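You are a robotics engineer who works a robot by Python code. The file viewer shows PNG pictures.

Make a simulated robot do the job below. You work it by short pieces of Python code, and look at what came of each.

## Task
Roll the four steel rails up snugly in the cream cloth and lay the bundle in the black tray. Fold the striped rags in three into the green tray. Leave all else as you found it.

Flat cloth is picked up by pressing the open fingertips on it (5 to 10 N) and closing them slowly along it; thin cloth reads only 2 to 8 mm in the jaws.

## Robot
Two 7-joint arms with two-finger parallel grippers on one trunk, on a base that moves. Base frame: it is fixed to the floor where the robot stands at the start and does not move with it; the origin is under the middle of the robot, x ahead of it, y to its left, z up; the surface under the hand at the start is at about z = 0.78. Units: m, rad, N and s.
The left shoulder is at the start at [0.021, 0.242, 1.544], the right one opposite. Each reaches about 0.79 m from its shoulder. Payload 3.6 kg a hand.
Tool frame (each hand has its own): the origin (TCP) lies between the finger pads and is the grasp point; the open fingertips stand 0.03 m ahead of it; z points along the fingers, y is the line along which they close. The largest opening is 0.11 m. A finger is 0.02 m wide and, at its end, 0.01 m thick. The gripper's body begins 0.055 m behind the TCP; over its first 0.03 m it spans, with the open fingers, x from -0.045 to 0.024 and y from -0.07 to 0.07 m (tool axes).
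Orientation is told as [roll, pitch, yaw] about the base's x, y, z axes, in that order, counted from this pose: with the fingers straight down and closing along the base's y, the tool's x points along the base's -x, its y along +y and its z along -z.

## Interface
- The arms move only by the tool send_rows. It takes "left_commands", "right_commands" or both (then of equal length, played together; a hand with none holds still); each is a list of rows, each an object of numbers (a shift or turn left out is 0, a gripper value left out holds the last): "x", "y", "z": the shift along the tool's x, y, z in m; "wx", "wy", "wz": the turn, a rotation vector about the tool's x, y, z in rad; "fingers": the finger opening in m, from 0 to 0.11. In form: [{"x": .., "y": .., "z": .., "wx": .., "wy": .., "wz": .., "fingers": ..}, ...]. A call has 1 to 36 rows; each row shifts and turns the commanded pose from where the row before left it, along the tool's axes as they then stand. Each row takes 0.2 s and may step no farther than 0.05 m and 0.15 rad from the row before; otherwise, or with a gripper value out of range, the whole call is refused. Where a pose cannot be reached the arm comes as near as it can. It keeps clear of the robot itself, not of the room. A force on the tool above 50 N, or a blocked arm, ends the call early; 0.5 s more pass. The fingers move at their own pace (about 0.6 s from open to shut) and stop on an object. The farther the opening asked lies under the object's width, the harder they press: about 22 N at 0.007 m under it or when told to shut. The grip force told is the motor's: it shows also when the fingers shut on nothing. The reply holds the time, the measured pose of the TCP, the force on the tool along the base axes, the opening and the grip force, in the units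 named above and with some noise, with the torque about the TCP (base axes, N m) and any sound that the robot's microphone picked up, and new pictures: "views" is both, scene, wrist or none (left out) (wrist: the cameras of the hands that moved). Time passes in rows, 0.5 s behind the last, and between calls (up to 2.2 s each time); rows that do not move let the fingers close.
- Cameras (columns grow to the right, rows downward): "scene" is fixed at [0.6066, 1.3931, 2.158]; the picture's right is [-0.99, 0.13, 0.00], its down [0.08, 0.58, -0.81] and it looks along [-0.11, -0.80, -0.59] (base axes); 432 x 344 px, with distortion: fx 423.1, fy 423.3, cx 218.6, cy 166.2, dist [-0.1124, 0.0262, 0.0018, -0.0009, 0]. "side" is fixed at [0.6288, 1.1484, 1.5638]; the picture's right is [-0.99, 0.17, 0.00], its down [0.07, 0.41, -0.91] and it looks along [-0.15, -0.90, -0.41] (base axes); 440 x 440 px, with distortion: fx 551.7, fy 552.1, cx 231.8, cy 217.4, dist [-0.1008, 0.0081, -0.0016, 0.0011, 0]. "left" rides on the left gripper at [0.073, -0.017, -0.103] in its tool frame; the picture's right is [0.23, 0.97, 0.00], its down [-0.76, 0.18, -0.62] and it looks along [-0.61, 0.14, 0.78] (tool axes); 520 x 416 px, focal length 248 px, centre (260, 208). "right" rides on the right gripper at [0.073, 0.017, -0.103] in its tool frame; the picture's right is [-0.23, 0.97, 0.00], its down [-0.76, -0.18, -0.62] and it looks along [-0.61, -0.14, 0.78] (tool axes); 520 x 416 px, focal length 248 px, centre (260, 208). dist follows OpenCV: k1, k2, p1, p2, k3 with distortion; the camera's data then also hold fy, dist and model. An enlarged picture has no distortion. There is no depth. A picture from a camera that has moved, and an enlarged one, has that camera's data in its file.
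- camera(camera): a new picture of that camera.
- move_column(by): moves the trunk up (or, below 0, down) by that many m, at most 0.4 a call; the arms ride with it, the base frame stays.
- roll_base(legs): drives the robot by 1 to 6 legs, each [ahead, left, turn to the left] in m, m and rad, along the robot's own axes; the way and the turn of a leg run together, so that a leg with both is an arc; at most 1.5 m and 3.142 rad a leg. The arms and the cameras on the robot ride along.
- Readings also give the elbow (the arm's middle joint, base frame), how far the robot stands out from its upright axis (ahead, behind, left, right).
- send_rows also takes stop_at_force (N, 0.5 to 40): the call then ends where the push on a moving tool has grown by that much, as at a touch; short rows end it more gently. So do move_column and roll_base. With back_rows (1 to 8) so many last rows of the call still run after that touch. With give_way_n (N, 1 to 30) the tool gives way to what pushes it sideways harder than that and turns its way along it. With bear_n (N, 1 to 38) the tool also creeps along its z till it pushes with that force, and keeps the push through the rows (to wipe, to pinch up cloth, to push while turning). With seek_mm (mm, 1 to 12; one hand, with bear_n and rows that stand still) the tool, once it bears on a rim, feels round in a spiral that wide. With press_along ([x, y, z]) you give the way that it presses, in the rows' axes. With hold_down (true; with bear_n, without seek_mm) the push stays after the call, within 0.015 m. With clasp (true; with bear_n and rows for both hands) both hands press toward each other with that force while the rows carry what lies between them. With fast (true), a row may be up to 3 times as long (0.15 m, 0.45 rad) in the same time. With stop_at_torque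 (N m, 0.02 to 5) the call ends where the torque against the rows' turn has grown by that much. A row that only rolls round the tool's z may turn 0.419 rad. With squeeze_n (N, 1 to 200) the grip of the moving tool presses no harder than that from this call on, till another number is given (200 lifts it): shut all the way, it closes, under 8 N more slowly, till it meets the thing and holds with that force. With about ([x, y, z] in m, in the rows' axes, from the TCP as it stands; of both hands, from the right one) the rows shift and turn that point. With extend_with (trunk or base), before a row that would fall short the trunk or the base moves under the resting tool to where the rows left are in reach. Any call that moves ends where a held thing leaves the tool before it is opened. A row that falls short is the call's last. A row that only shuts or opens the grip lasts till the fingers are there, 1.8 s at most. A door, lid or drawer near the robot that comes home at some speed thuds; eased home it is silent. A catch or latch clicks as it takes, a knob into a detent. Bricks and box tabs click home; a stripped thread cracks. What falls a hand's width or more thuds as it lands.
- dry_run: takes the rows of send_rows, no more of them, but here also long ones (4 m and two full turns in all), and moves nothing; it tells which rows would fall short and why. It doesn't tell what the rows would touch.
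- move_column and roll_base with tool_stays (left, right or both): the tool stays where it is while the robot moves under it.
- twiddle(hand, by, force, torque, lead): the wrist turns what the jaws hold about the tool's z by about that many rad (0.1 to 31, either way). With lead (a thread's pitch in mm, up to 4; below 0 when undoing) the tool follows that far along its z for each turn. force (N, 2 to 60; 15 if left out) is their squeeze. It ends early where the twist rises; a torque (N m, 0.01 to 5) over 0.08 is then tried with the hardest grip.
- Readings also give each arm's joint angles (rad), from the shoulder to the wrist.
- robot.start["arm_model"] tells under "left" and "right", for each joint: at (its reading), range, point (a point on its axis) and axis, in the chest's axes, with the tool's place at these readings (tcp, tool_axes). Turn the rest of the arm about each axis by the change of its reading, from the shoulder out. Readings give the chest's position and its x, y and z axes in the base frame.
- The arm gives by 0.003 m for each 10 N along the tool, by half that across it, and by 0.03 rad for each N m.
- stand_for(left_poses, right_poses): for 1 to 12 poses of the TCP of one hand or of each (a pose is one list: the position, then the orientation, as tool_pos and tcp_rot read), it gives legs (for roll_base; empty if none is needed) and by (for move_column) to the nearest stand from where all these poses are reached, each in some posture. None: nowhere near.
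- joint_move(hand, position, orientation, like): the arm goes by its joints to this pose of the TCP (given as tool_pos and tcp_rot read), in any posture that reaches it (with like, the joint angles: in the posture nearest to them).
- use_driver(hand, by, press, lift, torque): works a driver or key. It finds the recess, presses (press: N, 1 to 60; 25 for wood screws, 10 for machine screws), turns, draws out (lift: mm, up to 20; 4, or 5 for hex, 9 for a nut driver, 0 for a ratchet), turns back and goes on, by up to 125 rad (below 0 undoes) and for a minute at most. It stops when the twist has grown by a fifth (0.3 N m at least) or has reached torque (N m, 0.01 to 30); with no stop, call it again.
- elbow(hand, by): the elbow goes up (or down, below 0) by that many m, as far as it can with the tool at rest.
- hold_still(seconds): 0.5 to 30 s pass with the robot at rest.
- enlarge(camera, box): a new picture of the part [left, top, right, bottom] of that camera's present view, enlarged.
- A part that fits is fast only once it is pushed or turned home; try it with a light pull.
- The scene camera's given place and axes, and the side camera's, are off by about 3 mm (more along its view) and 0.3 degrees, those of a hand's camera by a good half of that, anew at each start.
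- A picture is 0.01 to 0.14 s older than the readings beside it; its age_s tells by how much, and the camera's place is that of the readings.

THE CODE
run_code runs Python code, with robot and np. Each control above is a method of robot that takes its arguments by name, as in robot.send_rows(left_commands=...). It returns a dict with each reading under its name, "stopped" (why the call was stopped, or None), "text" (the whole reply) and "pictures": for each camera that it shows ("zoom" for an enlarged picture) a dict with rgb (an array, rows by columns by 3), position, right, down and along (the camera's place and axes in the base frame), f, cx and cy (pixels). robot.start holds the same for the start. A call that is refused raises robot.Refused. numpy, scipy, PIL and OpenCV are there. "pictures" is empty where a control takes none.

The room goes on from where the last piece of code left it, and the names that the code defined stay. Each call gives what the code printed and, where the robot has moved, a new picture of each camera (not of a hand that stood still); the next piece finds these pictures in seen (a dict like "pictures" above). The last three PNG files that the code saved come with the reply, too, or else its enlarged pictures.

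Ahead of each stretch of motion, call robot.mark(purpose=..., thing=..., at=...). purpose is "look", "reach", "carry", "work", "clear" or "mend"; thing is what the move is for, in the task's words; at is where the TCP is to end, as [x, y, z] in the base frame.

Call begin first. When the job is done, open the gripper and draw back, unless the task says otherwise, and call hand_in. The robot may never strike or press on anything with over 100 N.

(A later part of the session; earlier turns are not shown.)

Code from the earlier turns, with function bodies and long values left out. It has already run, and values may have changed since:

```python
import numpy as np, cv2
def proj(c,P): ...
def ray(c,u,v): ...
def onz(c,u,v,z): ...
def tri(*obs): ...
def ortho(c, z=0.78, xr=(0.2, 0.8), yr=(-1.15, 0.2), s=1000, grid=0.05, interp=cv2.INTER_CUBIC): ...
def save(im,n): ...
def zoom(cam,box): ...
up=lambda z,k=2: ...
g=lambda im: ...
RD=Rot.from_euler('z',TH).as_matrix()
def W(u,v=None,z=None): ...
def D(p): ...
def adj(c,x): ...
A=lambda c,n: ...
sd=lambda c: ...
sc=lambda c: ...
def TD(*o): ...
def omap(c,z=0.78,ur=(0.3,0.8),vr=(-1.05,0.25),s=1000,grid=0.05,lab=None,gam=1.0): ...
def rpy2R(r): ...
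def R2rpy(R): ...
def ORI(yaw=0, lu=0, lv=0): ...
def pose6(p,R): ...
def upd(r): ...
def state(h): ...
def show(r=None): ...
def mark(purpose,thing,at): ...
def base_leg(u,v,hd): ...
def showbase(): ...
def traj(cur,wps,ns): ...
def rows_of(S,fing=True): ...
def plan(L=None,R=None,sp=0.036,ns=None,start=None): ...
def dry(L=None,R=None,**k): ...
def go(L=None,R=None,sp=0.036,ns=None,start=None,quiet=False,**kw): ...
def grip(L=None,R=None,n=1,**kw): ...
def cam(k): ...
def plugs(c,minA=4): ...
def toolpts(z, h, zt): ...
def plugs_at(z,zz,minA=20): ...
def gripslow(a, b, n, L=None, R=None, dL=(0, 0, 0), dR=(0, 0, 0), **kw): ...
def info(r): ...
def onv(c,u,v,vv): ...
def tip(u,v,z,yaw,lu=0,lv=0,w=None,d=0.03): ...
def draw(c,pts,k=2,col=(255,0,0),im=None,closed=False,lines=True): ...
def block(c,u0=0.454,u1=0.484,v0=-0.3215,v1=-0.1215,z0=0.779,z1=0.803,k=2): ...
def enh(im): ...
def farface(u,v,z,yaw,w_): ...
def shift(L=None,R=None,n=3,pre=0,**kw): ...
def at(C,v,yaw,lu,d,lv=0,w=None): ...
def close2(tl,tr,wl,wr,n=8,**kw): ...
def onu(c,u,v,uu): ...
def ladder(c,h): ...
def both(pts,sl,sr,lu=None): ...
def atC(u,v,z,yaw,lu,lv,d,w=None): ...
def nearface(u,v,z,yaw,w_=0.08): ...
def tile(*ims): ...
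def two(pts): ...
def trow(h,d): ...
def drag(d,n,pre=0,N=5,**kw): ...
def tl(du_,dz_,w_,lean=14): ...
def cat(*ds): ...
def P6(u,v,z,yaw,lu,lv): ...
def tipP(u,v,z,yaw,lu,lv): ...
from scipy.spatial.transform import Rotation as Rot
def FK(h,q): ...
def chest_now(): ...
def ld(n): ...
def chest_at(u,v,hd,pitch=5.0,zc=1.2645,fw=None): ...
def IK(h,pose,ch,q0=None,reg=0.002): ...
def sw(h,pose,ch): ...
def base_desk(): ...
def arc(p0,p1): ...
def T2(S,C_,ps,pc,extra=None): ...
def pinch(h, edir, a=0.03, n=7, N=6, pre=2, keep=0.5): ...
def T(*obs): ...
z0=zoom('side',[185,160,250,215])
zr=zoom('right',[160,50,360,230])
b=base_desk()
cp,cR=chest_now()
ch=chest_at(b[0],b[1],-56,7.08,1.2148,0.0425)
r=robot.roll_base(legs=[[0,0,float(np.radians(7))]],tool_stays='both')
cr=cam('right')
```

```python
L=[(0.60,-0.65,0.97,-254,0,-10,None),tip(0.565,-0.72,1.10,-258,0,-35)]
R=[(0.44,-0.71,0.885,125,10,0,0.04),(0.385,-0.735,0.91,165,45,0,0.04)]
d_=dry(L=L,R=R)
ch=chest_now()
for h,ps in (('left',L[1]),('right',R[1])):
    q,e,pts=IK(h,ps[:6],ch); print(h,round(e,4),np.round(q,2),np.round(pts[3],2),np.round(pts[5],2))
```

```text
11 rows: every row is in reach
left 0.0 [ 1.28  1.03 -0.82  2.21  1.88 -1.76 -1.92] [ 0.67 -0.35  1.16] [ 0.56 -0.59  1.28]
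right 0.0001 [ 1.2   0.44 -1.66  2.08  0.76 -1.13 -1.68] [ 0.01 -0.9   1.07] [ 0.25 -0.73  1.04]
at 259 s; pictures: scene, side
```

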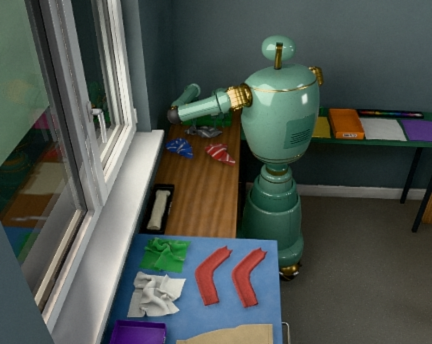

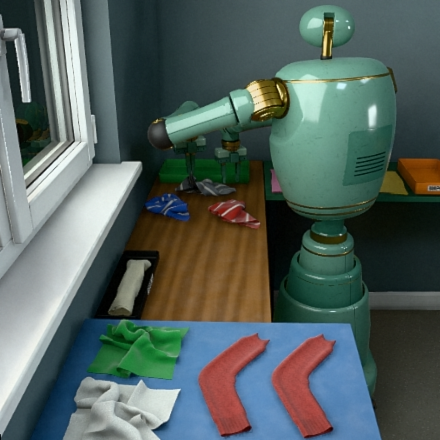

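```python
mark('work','grey striped rag',L[1][:3])
r=go(L=L,R=R,ns=[3,7])
GS=zoom('side',[150,95,260,205]); GC=zoom('scene',[165,80,240,145]); cr=cam('right')
save(tile(g(up(GS)),g(up(GC))),'z.png'); save(g(up(cr)),'r.png'); save(g(up(cam('left'))),'l.png')
```

```text
["left joints allow a turn about the tool's z of: [1.047, -4.887]", "right joints allow a turn about the tool's z of: [3.491, -2.618]"]
left p [ 0.5643 -0.7027  1.1246] o [-257.9    0.3  -35.1] w 0.0023 gf 22.1 F [ 0.6 -0.1  0.1] elb [ 0.67 -0.35  1.16] q [ 1.29  1.04 -0.84  2.22  1.88 -1.74 -1.92]
right p [ 0.3847 -0.7343  0.9104] o [165.2  44.8  -0. ] w 0.0394 gf 0.0 F [-0.2 -1.4  1.2] elb [ 0.   -0.89  1.05] q [ 1.09  0.44 -1.55  2.09  0.78 -1.2  -1.78]
at 263 s; pictures: scene, right, left, side, z.png, r.png, l.png
```

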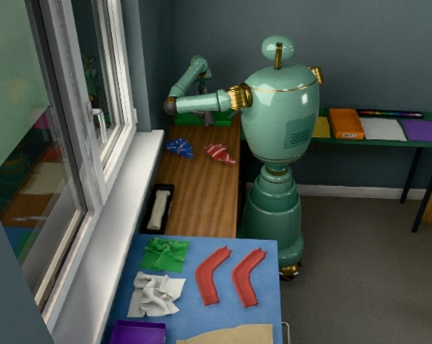

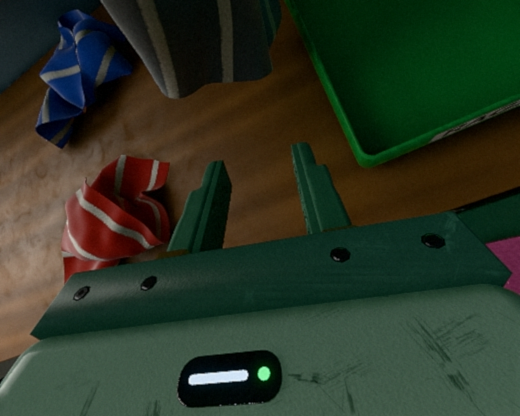

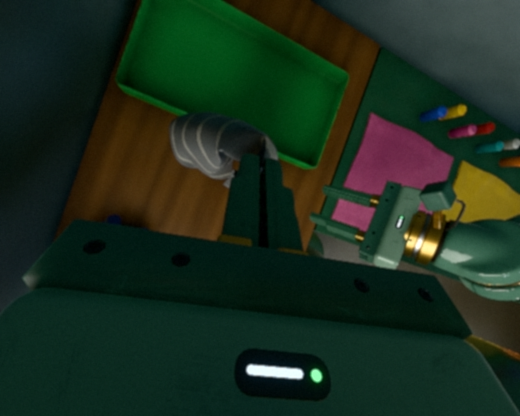

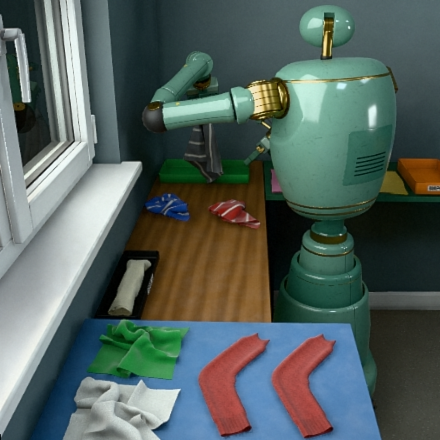

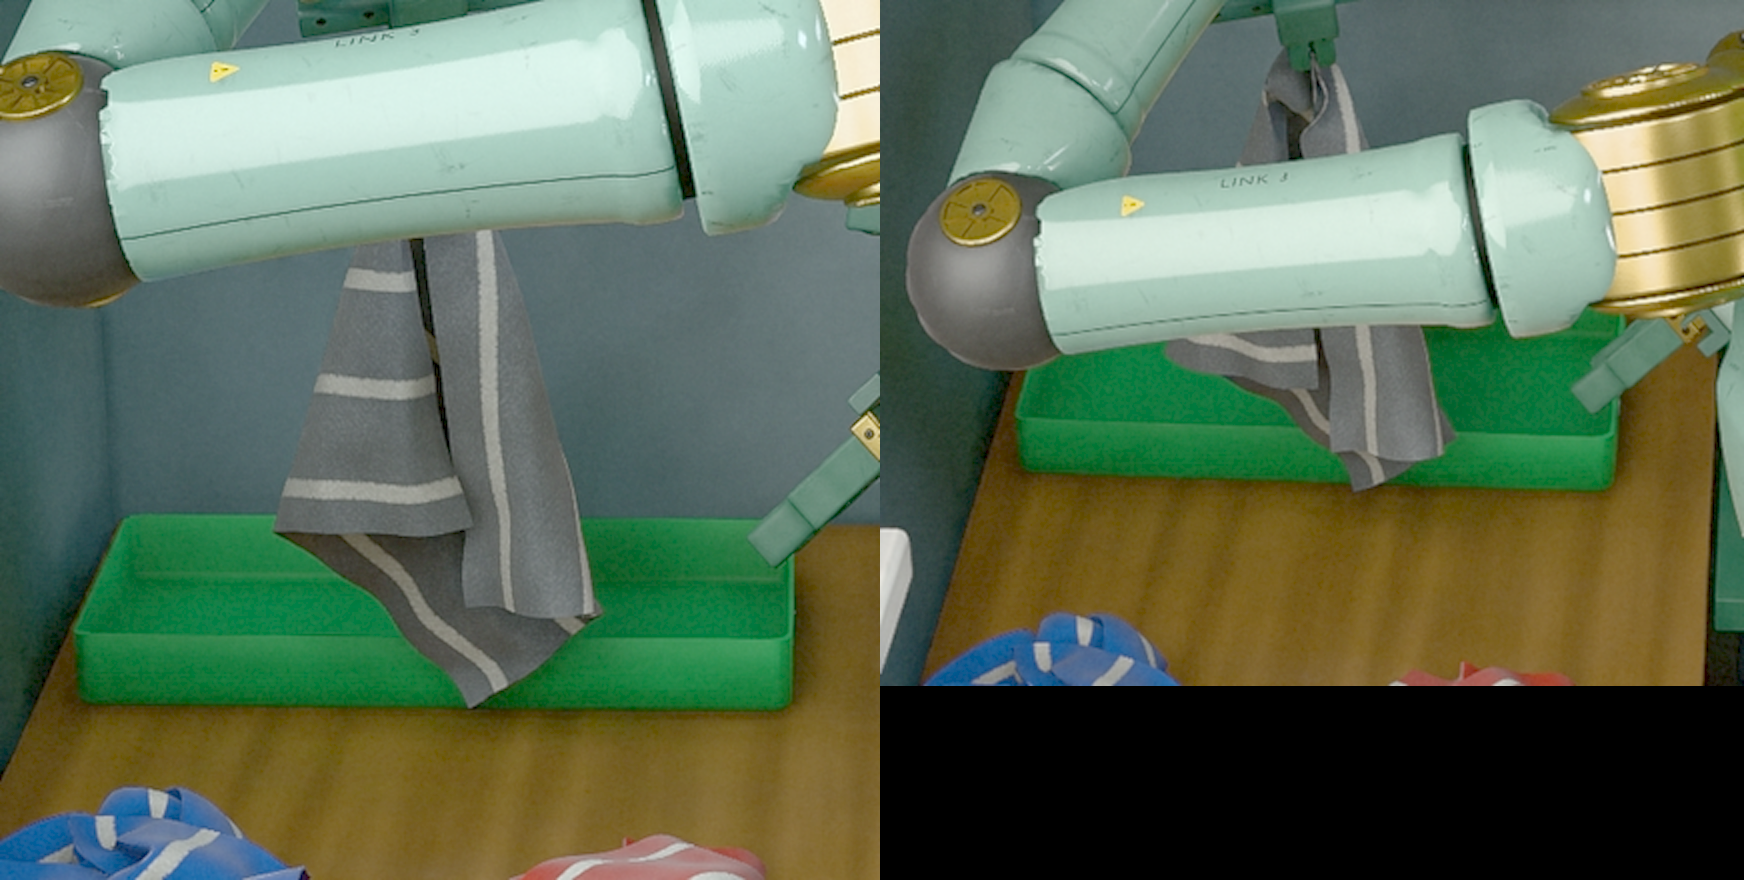

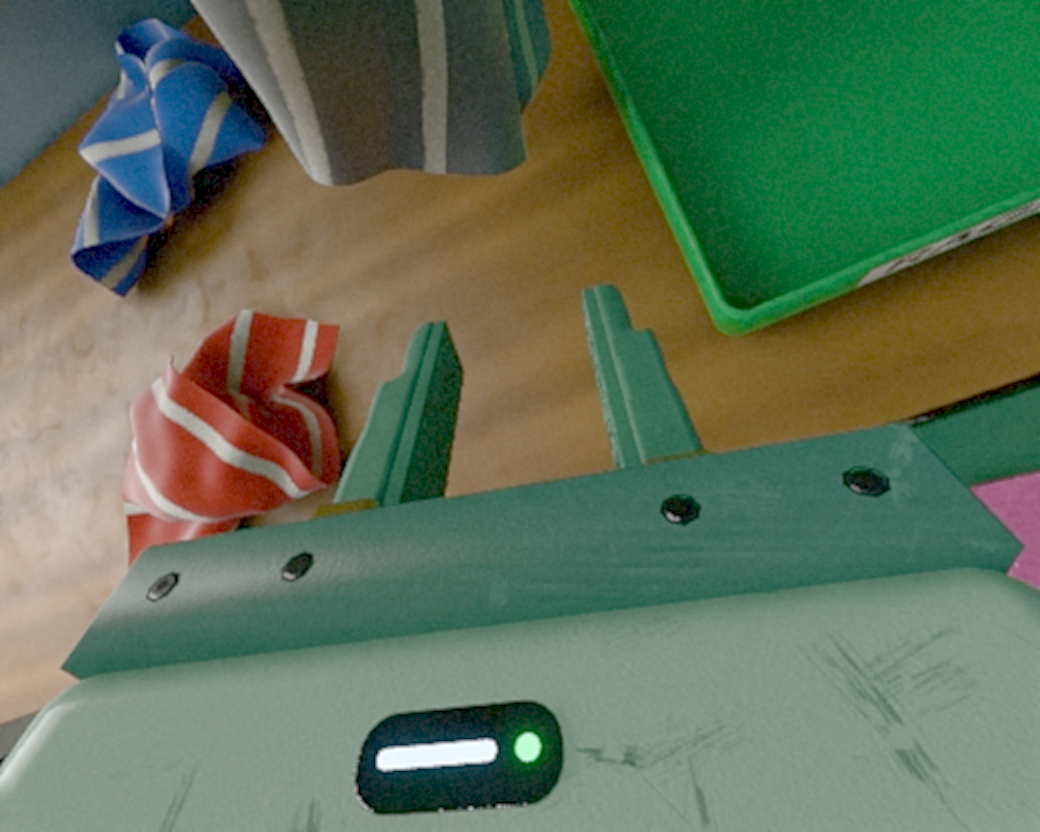

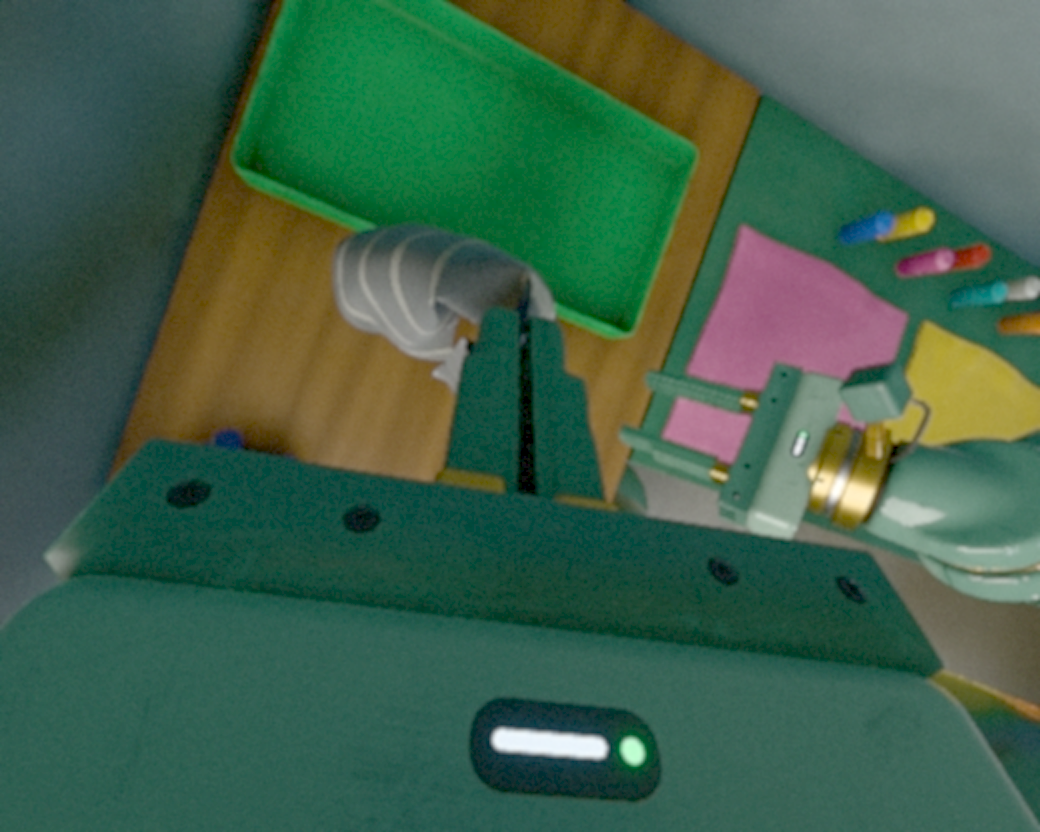

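```python
S_=sd(GS); C_=sc(GC); cl=cam('left')
def t2(ps,pc,*ex): return T((S_,ps[0]/2,ps[1]/2),(C_,(pc[0]-880)/2,pc[1]/2),*ex)
print('G2',t2((463,605),(1331,452)))
print('s1',t2((508,610),(1374,457)))
print('s2',t2((592,614),(1443,453)), T((S_,592/2,614/2),(cr,315/2,178/2)))
print('G4',t2((471,528),(1319,387)))
print('G3',t2((470,708),(1353,491)))
print('leftfold',t2((275,530),(1165,357)))
zl=zoom('left',[160,100,300,212]); save(g(up(zl)),'l.png')
save(g(omap(cl,0.821,(0.36,0.80),(-1.02,-0.74),2500,0.02)),'m.png')
```

```text
G2 [ 0.5478 -0.6587  0.886 ]
s1 [ 0.5254 -0.6602  0.8831]
s2 [ 0.4881 -0.685   0.8727] [ 0.4924 -0.6794  0.8791]
G4 [ 0.5497 -0.671   0.9199]
G3 [ 0.5517 -0.776   0.7904]
leftfold [ 0.6491 -0.7489  0.8918]
at 265 s; pictures: l.png, m.png
```

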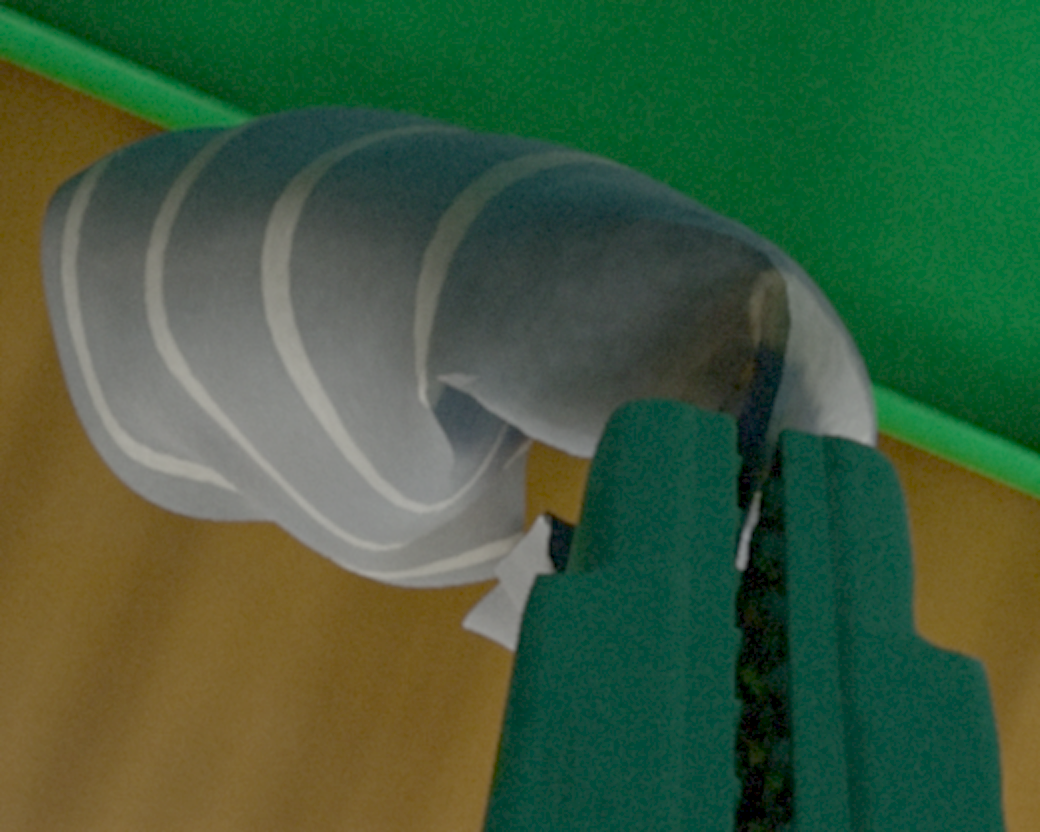

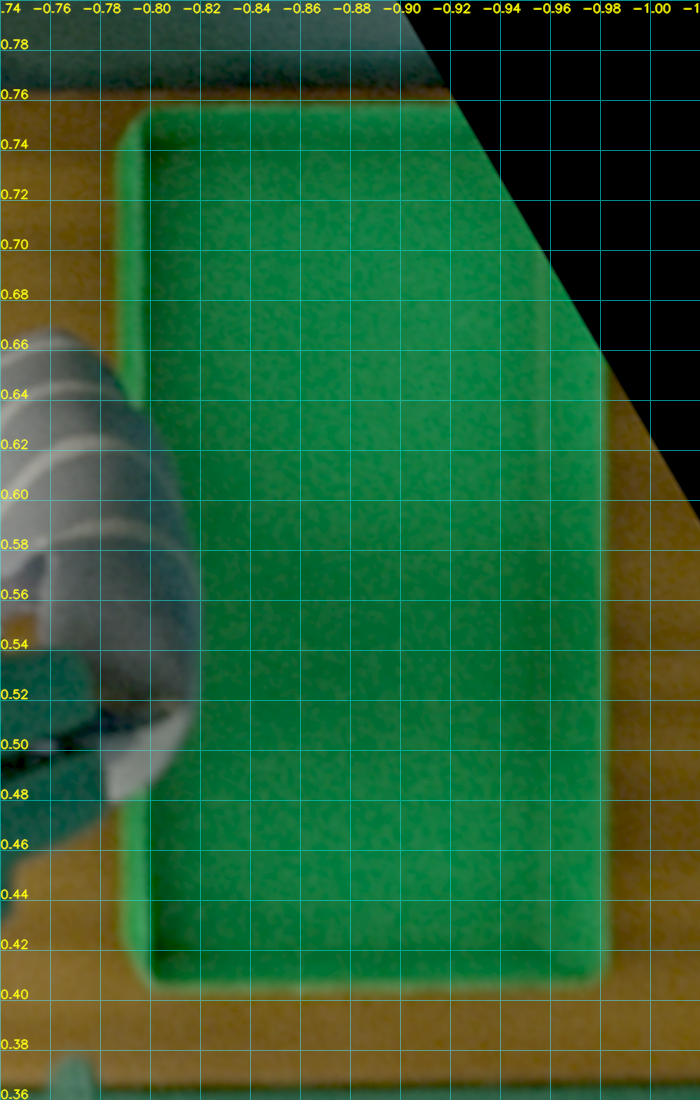

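```python
def toY(Rd,near):
    # desk-frame rotation -> (yaw,lu,lv)
    zt=Rd[:,2]; lv=np.degrees(np.arcsin(zt[1])); lu=np.degrees(np.arctan2(zt[0],-zt[2]))
    R0=RD.T@ORI(0,lu,lv); M=R0.T@Rd; yaw=-np.degrees(np.arctan2(M[1,0],M[0,0]))
    yaw+=360*round((near-yaw)/360); assert np.allclose(RD.T@ORI(yaw,lu,lv),Rd,atol=1e-6); return float(yaw),float(lu),float(lv)
def Rfx(f,x):
    f=np.array(f,float); f/=np.linalg.norm(f); x=np.array(x,float); x=x-f*(x@f); x/=np.linalg.norm(x); return np.c_[x,np.cross(f,x),f]
def level(az,down,near=180):
    a,d_=np.radians(az),np.radians(down)
    return toY(Rfx((np.cos(a)*np.cos(d_),np.sin(a)*np.cos(d_),-np.sin(d_)),(0,0,1)),near)
print(level(-10,15),level(-30,15))
L=[tip(0.555,-0.71,1.12,-140,0,-25)]
R=[(0.39,-0.74,0.92)+level(-12,15)+(0.04,)]
d_=dry(L=L,R=R)
for h,ps in (('left',L[0]),('right',R[0]),('right',(0.53,-0.76,0.905)+level(-12,15)),('right',(0.53,-0.76,0.905)+level(-35,15))):
    q,e,pts=IK(h,ps[:6],chest_now()); print(h,round(e,4),np.round(q,2),np.round(pts[3],2),np.round(pts[5],2))
```

```text
(177.38701809761884, 74.77925926558797, -9.655935805211662) (171.50121929652195, 72.80787626597902, -28.879094017427597)
19 rows: every row is in reach
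left 0.0001 [ 1.72  1.02 -1.22  2.12  2.13 -1.81  0.21] [ 0.67 -0.37  1.23] [ 0.56 -0.62  1.32]
right 0.0001 [ 0.83  0.49 -1.57  2.07 -0.26 -0.98 -1.55] [-0.04 -0.85  0.99] [ 0.21 -0.7   0.97]
right 0.0001 [ 0.95  0.12 -1.52  1.5  -0.23 -0.75 -1.57] [ 0.08 -0.82  1.  ] [ 0.35 -0.72  0.95]
right 0.0001 [ 0.97 -0.06 -1.63  1.41 -0.09 -1.37 -1.17] [ 0.13 -0.79  1.01] [ 0.38 -0.65  0.95]
at 265 s; pictures: scene, side
```

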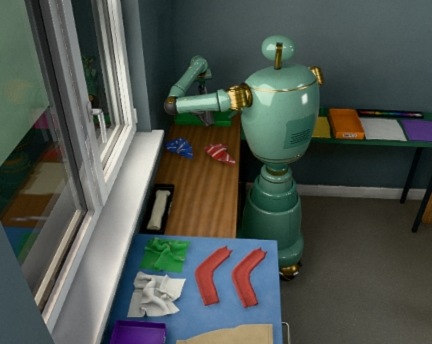

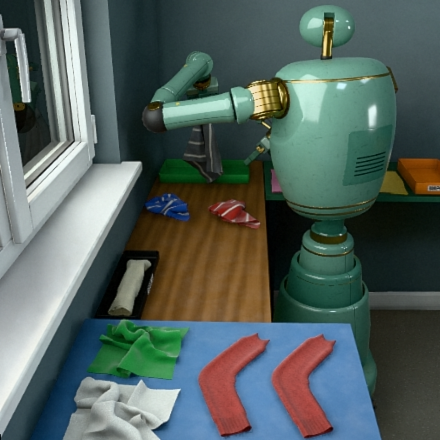

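```python
mark('work','grey striped rag',L[0][:3])
r=go(L=L,R=R,ns=[16])
GS=zoom('side',[160,105,260,200]); GC=zoom('scene',[170,85,240,145]); cr=cam('right'); cl=cam('left')
save(tile(g(up(GS)),g(up(GC))),'z.png'); save(g(up(cr)),'r.png'); save(g(up(cl)),'l.png')
```

```text
["left joints allow a turn about the tool's z of: [3.84, -2.967]", "right joints allow a turn about the tool's z of: [3.142, -2.618]"]
left p [ 0.5562 -0.6978  1.1467] o [-140.2   -0.4  -25. ] w 0.0023 gf 22.2 F [0.4 0.5 0.2] elb [ 0.67 -0.37  1.22] q [ 1.69  1.02 -1.19  2.12  2.13 -1.83  0.21]
right p [ 0.3901 -0.7407  0.9199] o [176.5  74.4 -11.6] w 0.0394 gf 0.0 F [-0.3 -1.   1.5] elb [-0.05 -0.84  0.98] q [ 0.75  0.49 -1.49  2.06 -0.24 -0.94 -1.65]
at 270 s; pictures: scene, right, left, side, z.png, r.png, l.png
```

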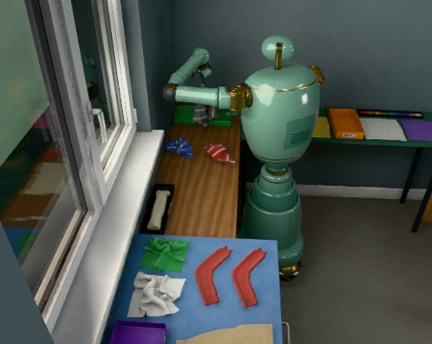

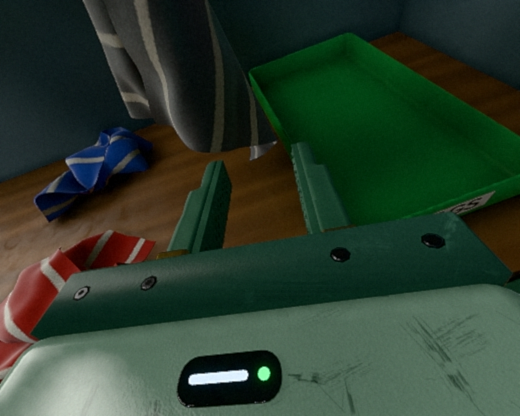

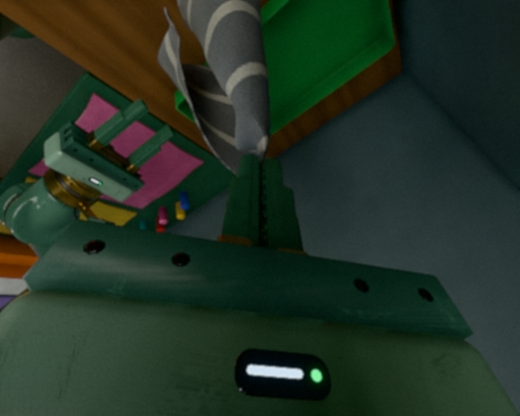

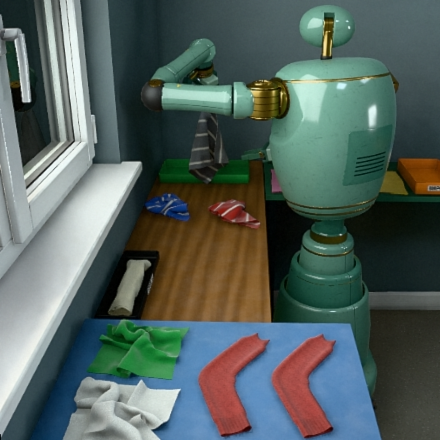

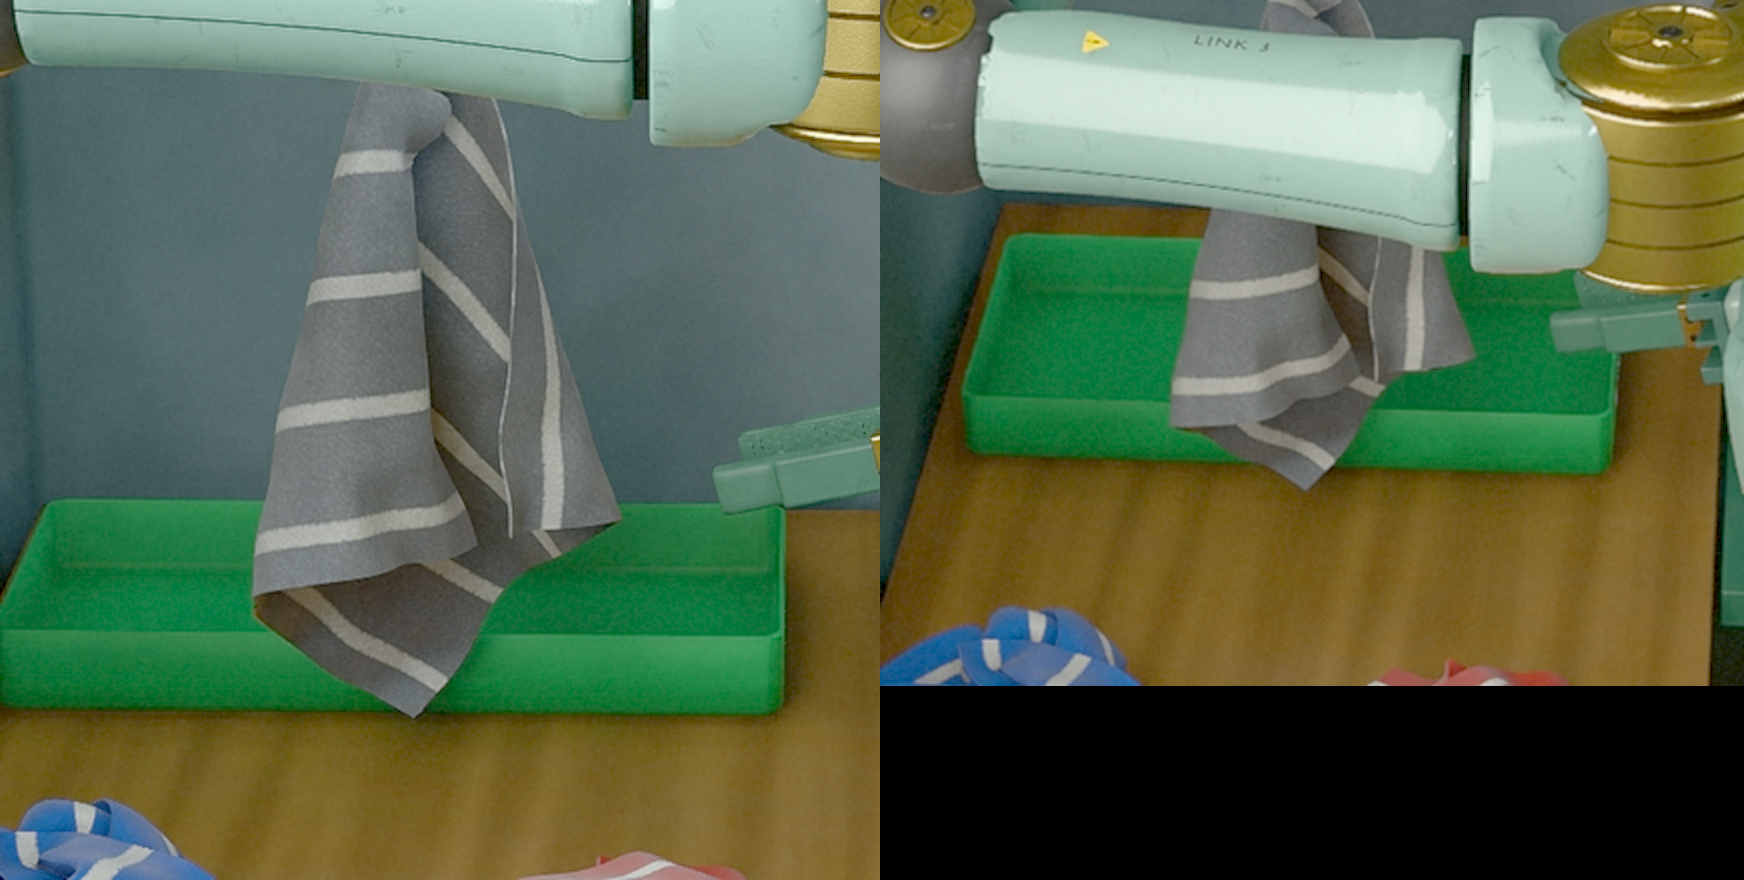

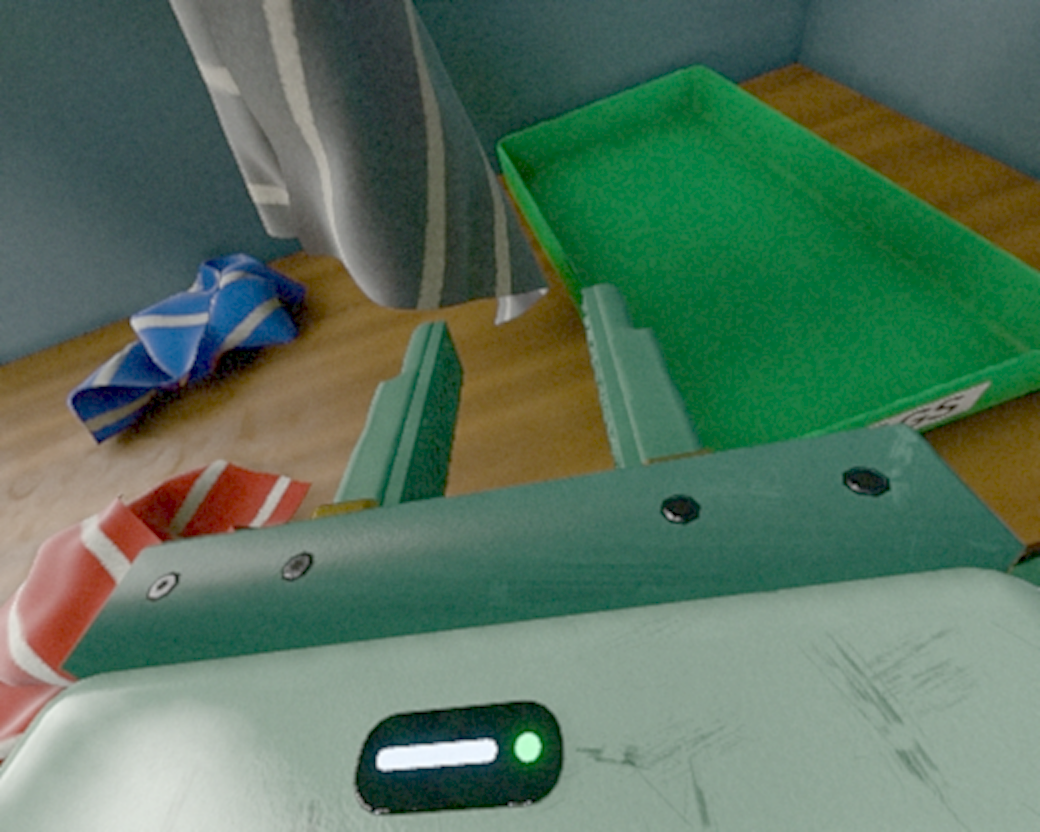

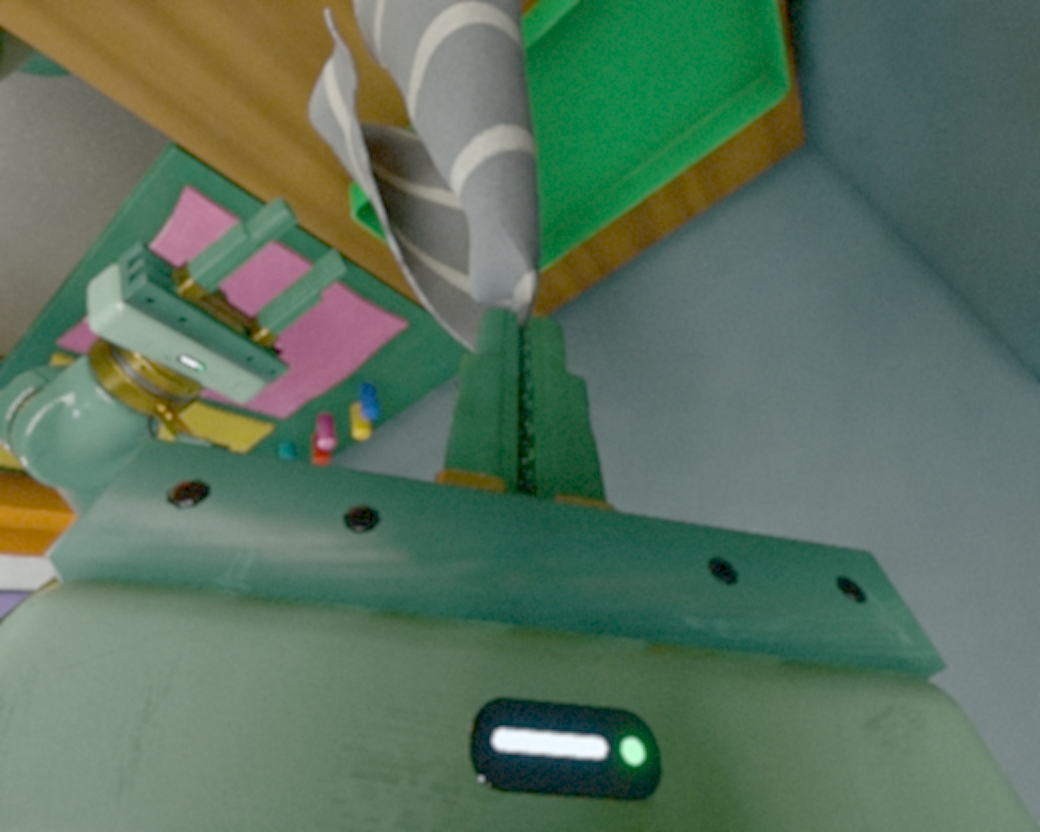

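```python
S_=sd(GS); C_=sc(GC)
print('G2',t2((512,536),(1376,382)), T((S_,512/2,536/2),(cl,327/2,10/2)))
print('s1',t2((552,528),(1415,370)))
print('fold',t2((620,520),(1474,357)), T((S_,620/2,520/2),(cr,400/2,305/2)),T((S_,620/2,520/2),(cl,310/2,110/2)))
print('G4',t2((475,543),(1356,375)))
print('G3',t2((415,717),(1306,490)),T((S_,415/2,717/2),(cr,497/2,323/2)))
print('leftfold',t2((254,595),(1171,427)))
zr=zoom('right',[80,0,300,176]); zl=zoom('left',[110,0,330,190])
save(g(up(zr)),'r.png'); save(g(up(zl)),'l.png')
```

```text
G2 [ 0.5105 -0.6717  0.9097] [ 0.5161 -0.6815  0.9036]
s1 [ 0.4933 -0.6911  0.9067]
fold [ 0.4648 -0.7139  0.9028] [ 0.464  -0.7107  0.9037] [ 0.4708 -0.7054  0.902 ]
G4 [ 0.5262 -0.703   0.8957]
G3 [ 0.5572 -0.7384  0.8026] [ 0.556  -0.7433  0.7996]
leftfold [ 0.617  -0.6548  0.8885]
at 272 s; pictures: r.png, l.png
```

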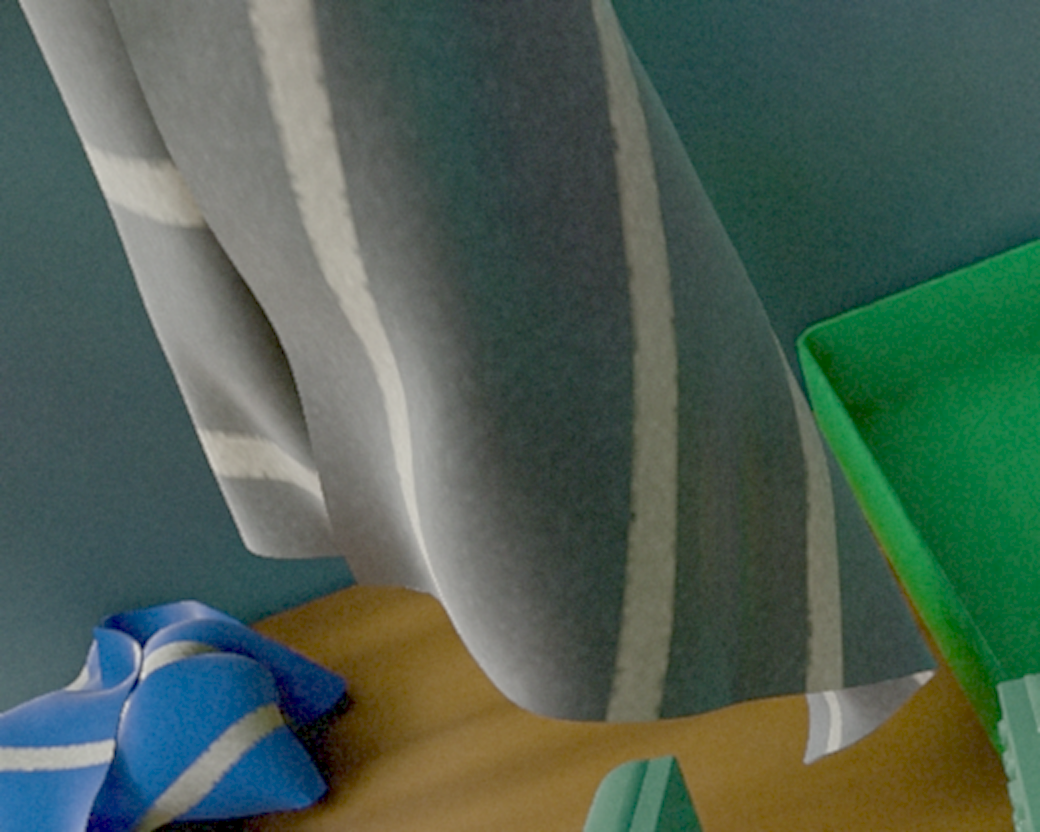

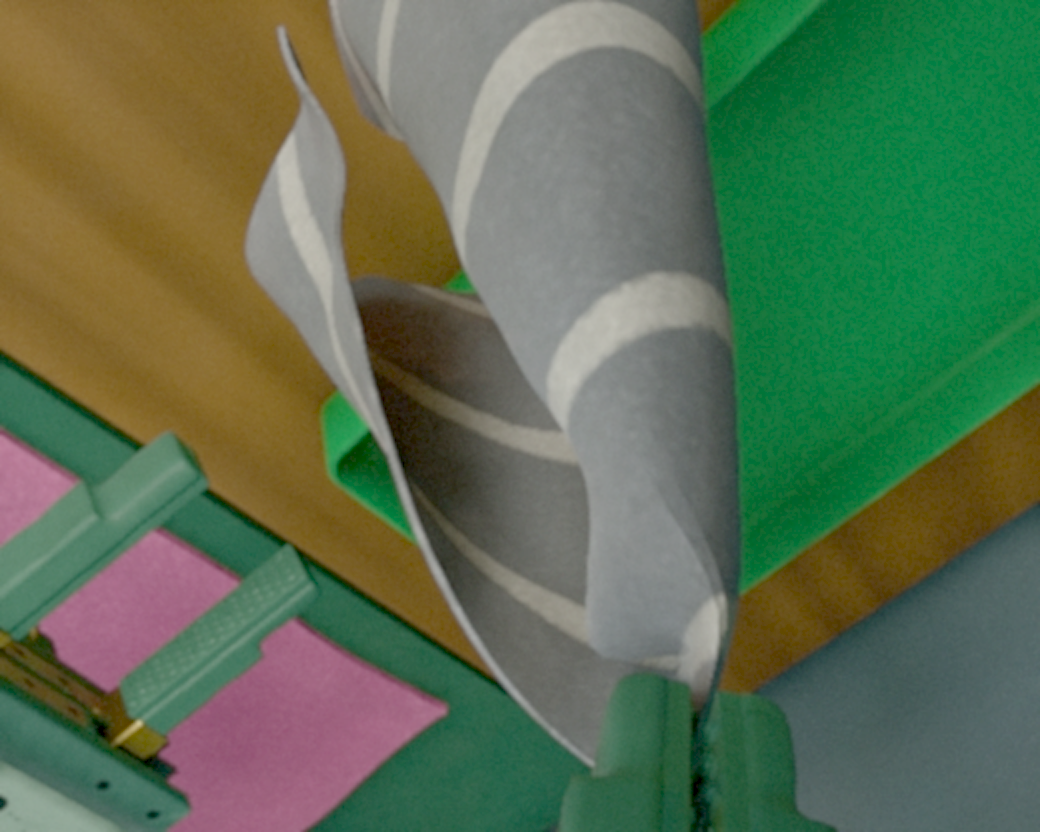

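```python
def spin(st,deg):
    Rd=Rot.from_euler('z',deg,degrees=True).as_matrix()@RD.T@ORI(*st[3:6]); return toY(Rd,st[3]+deg)
s_=state('left')
for deg in (70,85,100):
    for (u_,v_,z_) in [(0.555,-0.73,1.12),(0.58,-0.74,1.11)]:
        ps=tip(u_,v_,z_,*spin(s_,deg)); q,e,pts=IK('left',ps[:6],chest_now())
        f_=pts[5]-pts[3]; zt=(RD.T@ORI(*ps[3:6]))[:,2]
        print(deg,np.round(ps[:6],2),round(e,4),np.round(q,2),np.round(pts[3],2),np.round(pts[5],2),'bend',round(np.degrees(np.arccos(f_@zt/np.linalg.norm(f_)))))
    L=[tip(0.555+0.0*k,-0.71-0.02*k/3,1.12,*spin(s_,deg*k/3)) for k in (1,2,3)]
    d_=dry(L=L)
```

```text
70 [  0.54  -0.73   1.15 -68.29  23.58  -8.67] 0.0001 [ 2.17  0.65 -1.78  2.    2.21 -2.02  1.71] [ 0.63 -0.46  1.33] [ 0.47 -0.7   1.32] bend 94
70 [  0.57  -0.74   1.14 -68.29  23.58  -8.67] 0.0001 [ 2.09  0.68 -1.73  1.93  2.14 -2.04  1.64] [ 0.64 -0.46  1.31] [ 0.49 -0.71  1.31] bend 94
12 rows: every row is in reach
85 [  0.54  -0.73   1.15 -54.55  24.92  -2.48] 0.0001 [ 2.28  0.55 -1.93  1.91  2.3  -1.98  1.92] [ 0.61 -0.47  1.36] [ 0.46 -0.72  1.32] bend 93
85 [  0.57  -0.74   1.14 -54.55  24.92  -2.48] 0.0001 [ 2.19  0.58 -1.89  1.85  2.24 -2.02  1.86] [ 0.62 -0.47  1.34] [ 0.49 -0.73  1.31] bend 94
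15 rows: every row is in reach
100 [  0.54  -0.73   1.15 -40.94  24.76   3.85] 0.0001 [ 2.36  0.45 -2.06  1.81  2.42 -1.94  2.08] [ 0.59 -0.49  1.38] [ 0.46 -0.74  1.32] bend 93
100 [  0.57  -0.74   1.14 -40.94  24.76   3.85] 0.0001 [ 2.28  0.48 -2.03  1.74  2.36 -1.98  2.04] [ 0.6  -0.49  1.36] [ 0.49 -0.75  1.31] bend 94
18 rows: every row is in reach
at 272 s; pictures: scene, side
```

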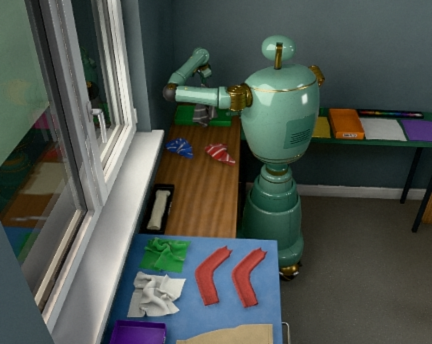

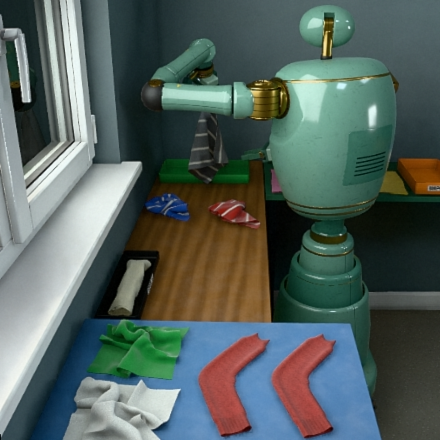

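```python
L=[tip(0.556+0.004*k/3,-0.71-0.005*k/3,1.12,*spin(s_,90*k/3)) for k in (1,2,3)]
mark('work','grey striped rag',L[-1][:3])
r=go(L=L,ns=[4,4,4])
GS=zoom('side',[160,105,260,200]); GC=zoom('scene',[170,85,240,145]); cr=cam('right'); cl=cam('left')
save(tile(g(up(GS)),g(up(GC))),'z.png'); save(g(up(cr)),'r.png'); save(g(up(cl)),'l.png')
```

```text
["left joints allow a turn about the tool's z of: [5.585, -1.396]"]
left p [ 0.547  -0.7146  1.148 ] o [-50.   25.1  -0. ] w 0.0023 gf 22.4 F [0.4 0.3 0. ] elb [ 0.62 -0.47  1.34] q [ 2.22  0.6  -1.85  1.93  2.37 -2.13  2.08]
right p [ 0.39   -0.7407  0.9198] o [176.5  74.4 -11.6] w 0.0394 gf 0.0 F [-0.4 -0.7  1.6] elb [-0.05 -0.84  0.98] q [ 0.75  0.49 -1.49  2.06 -0.24 -0.94 -1.65]
at 276 s; pictures: scene, left, side, z.png, r.png, l.png
```

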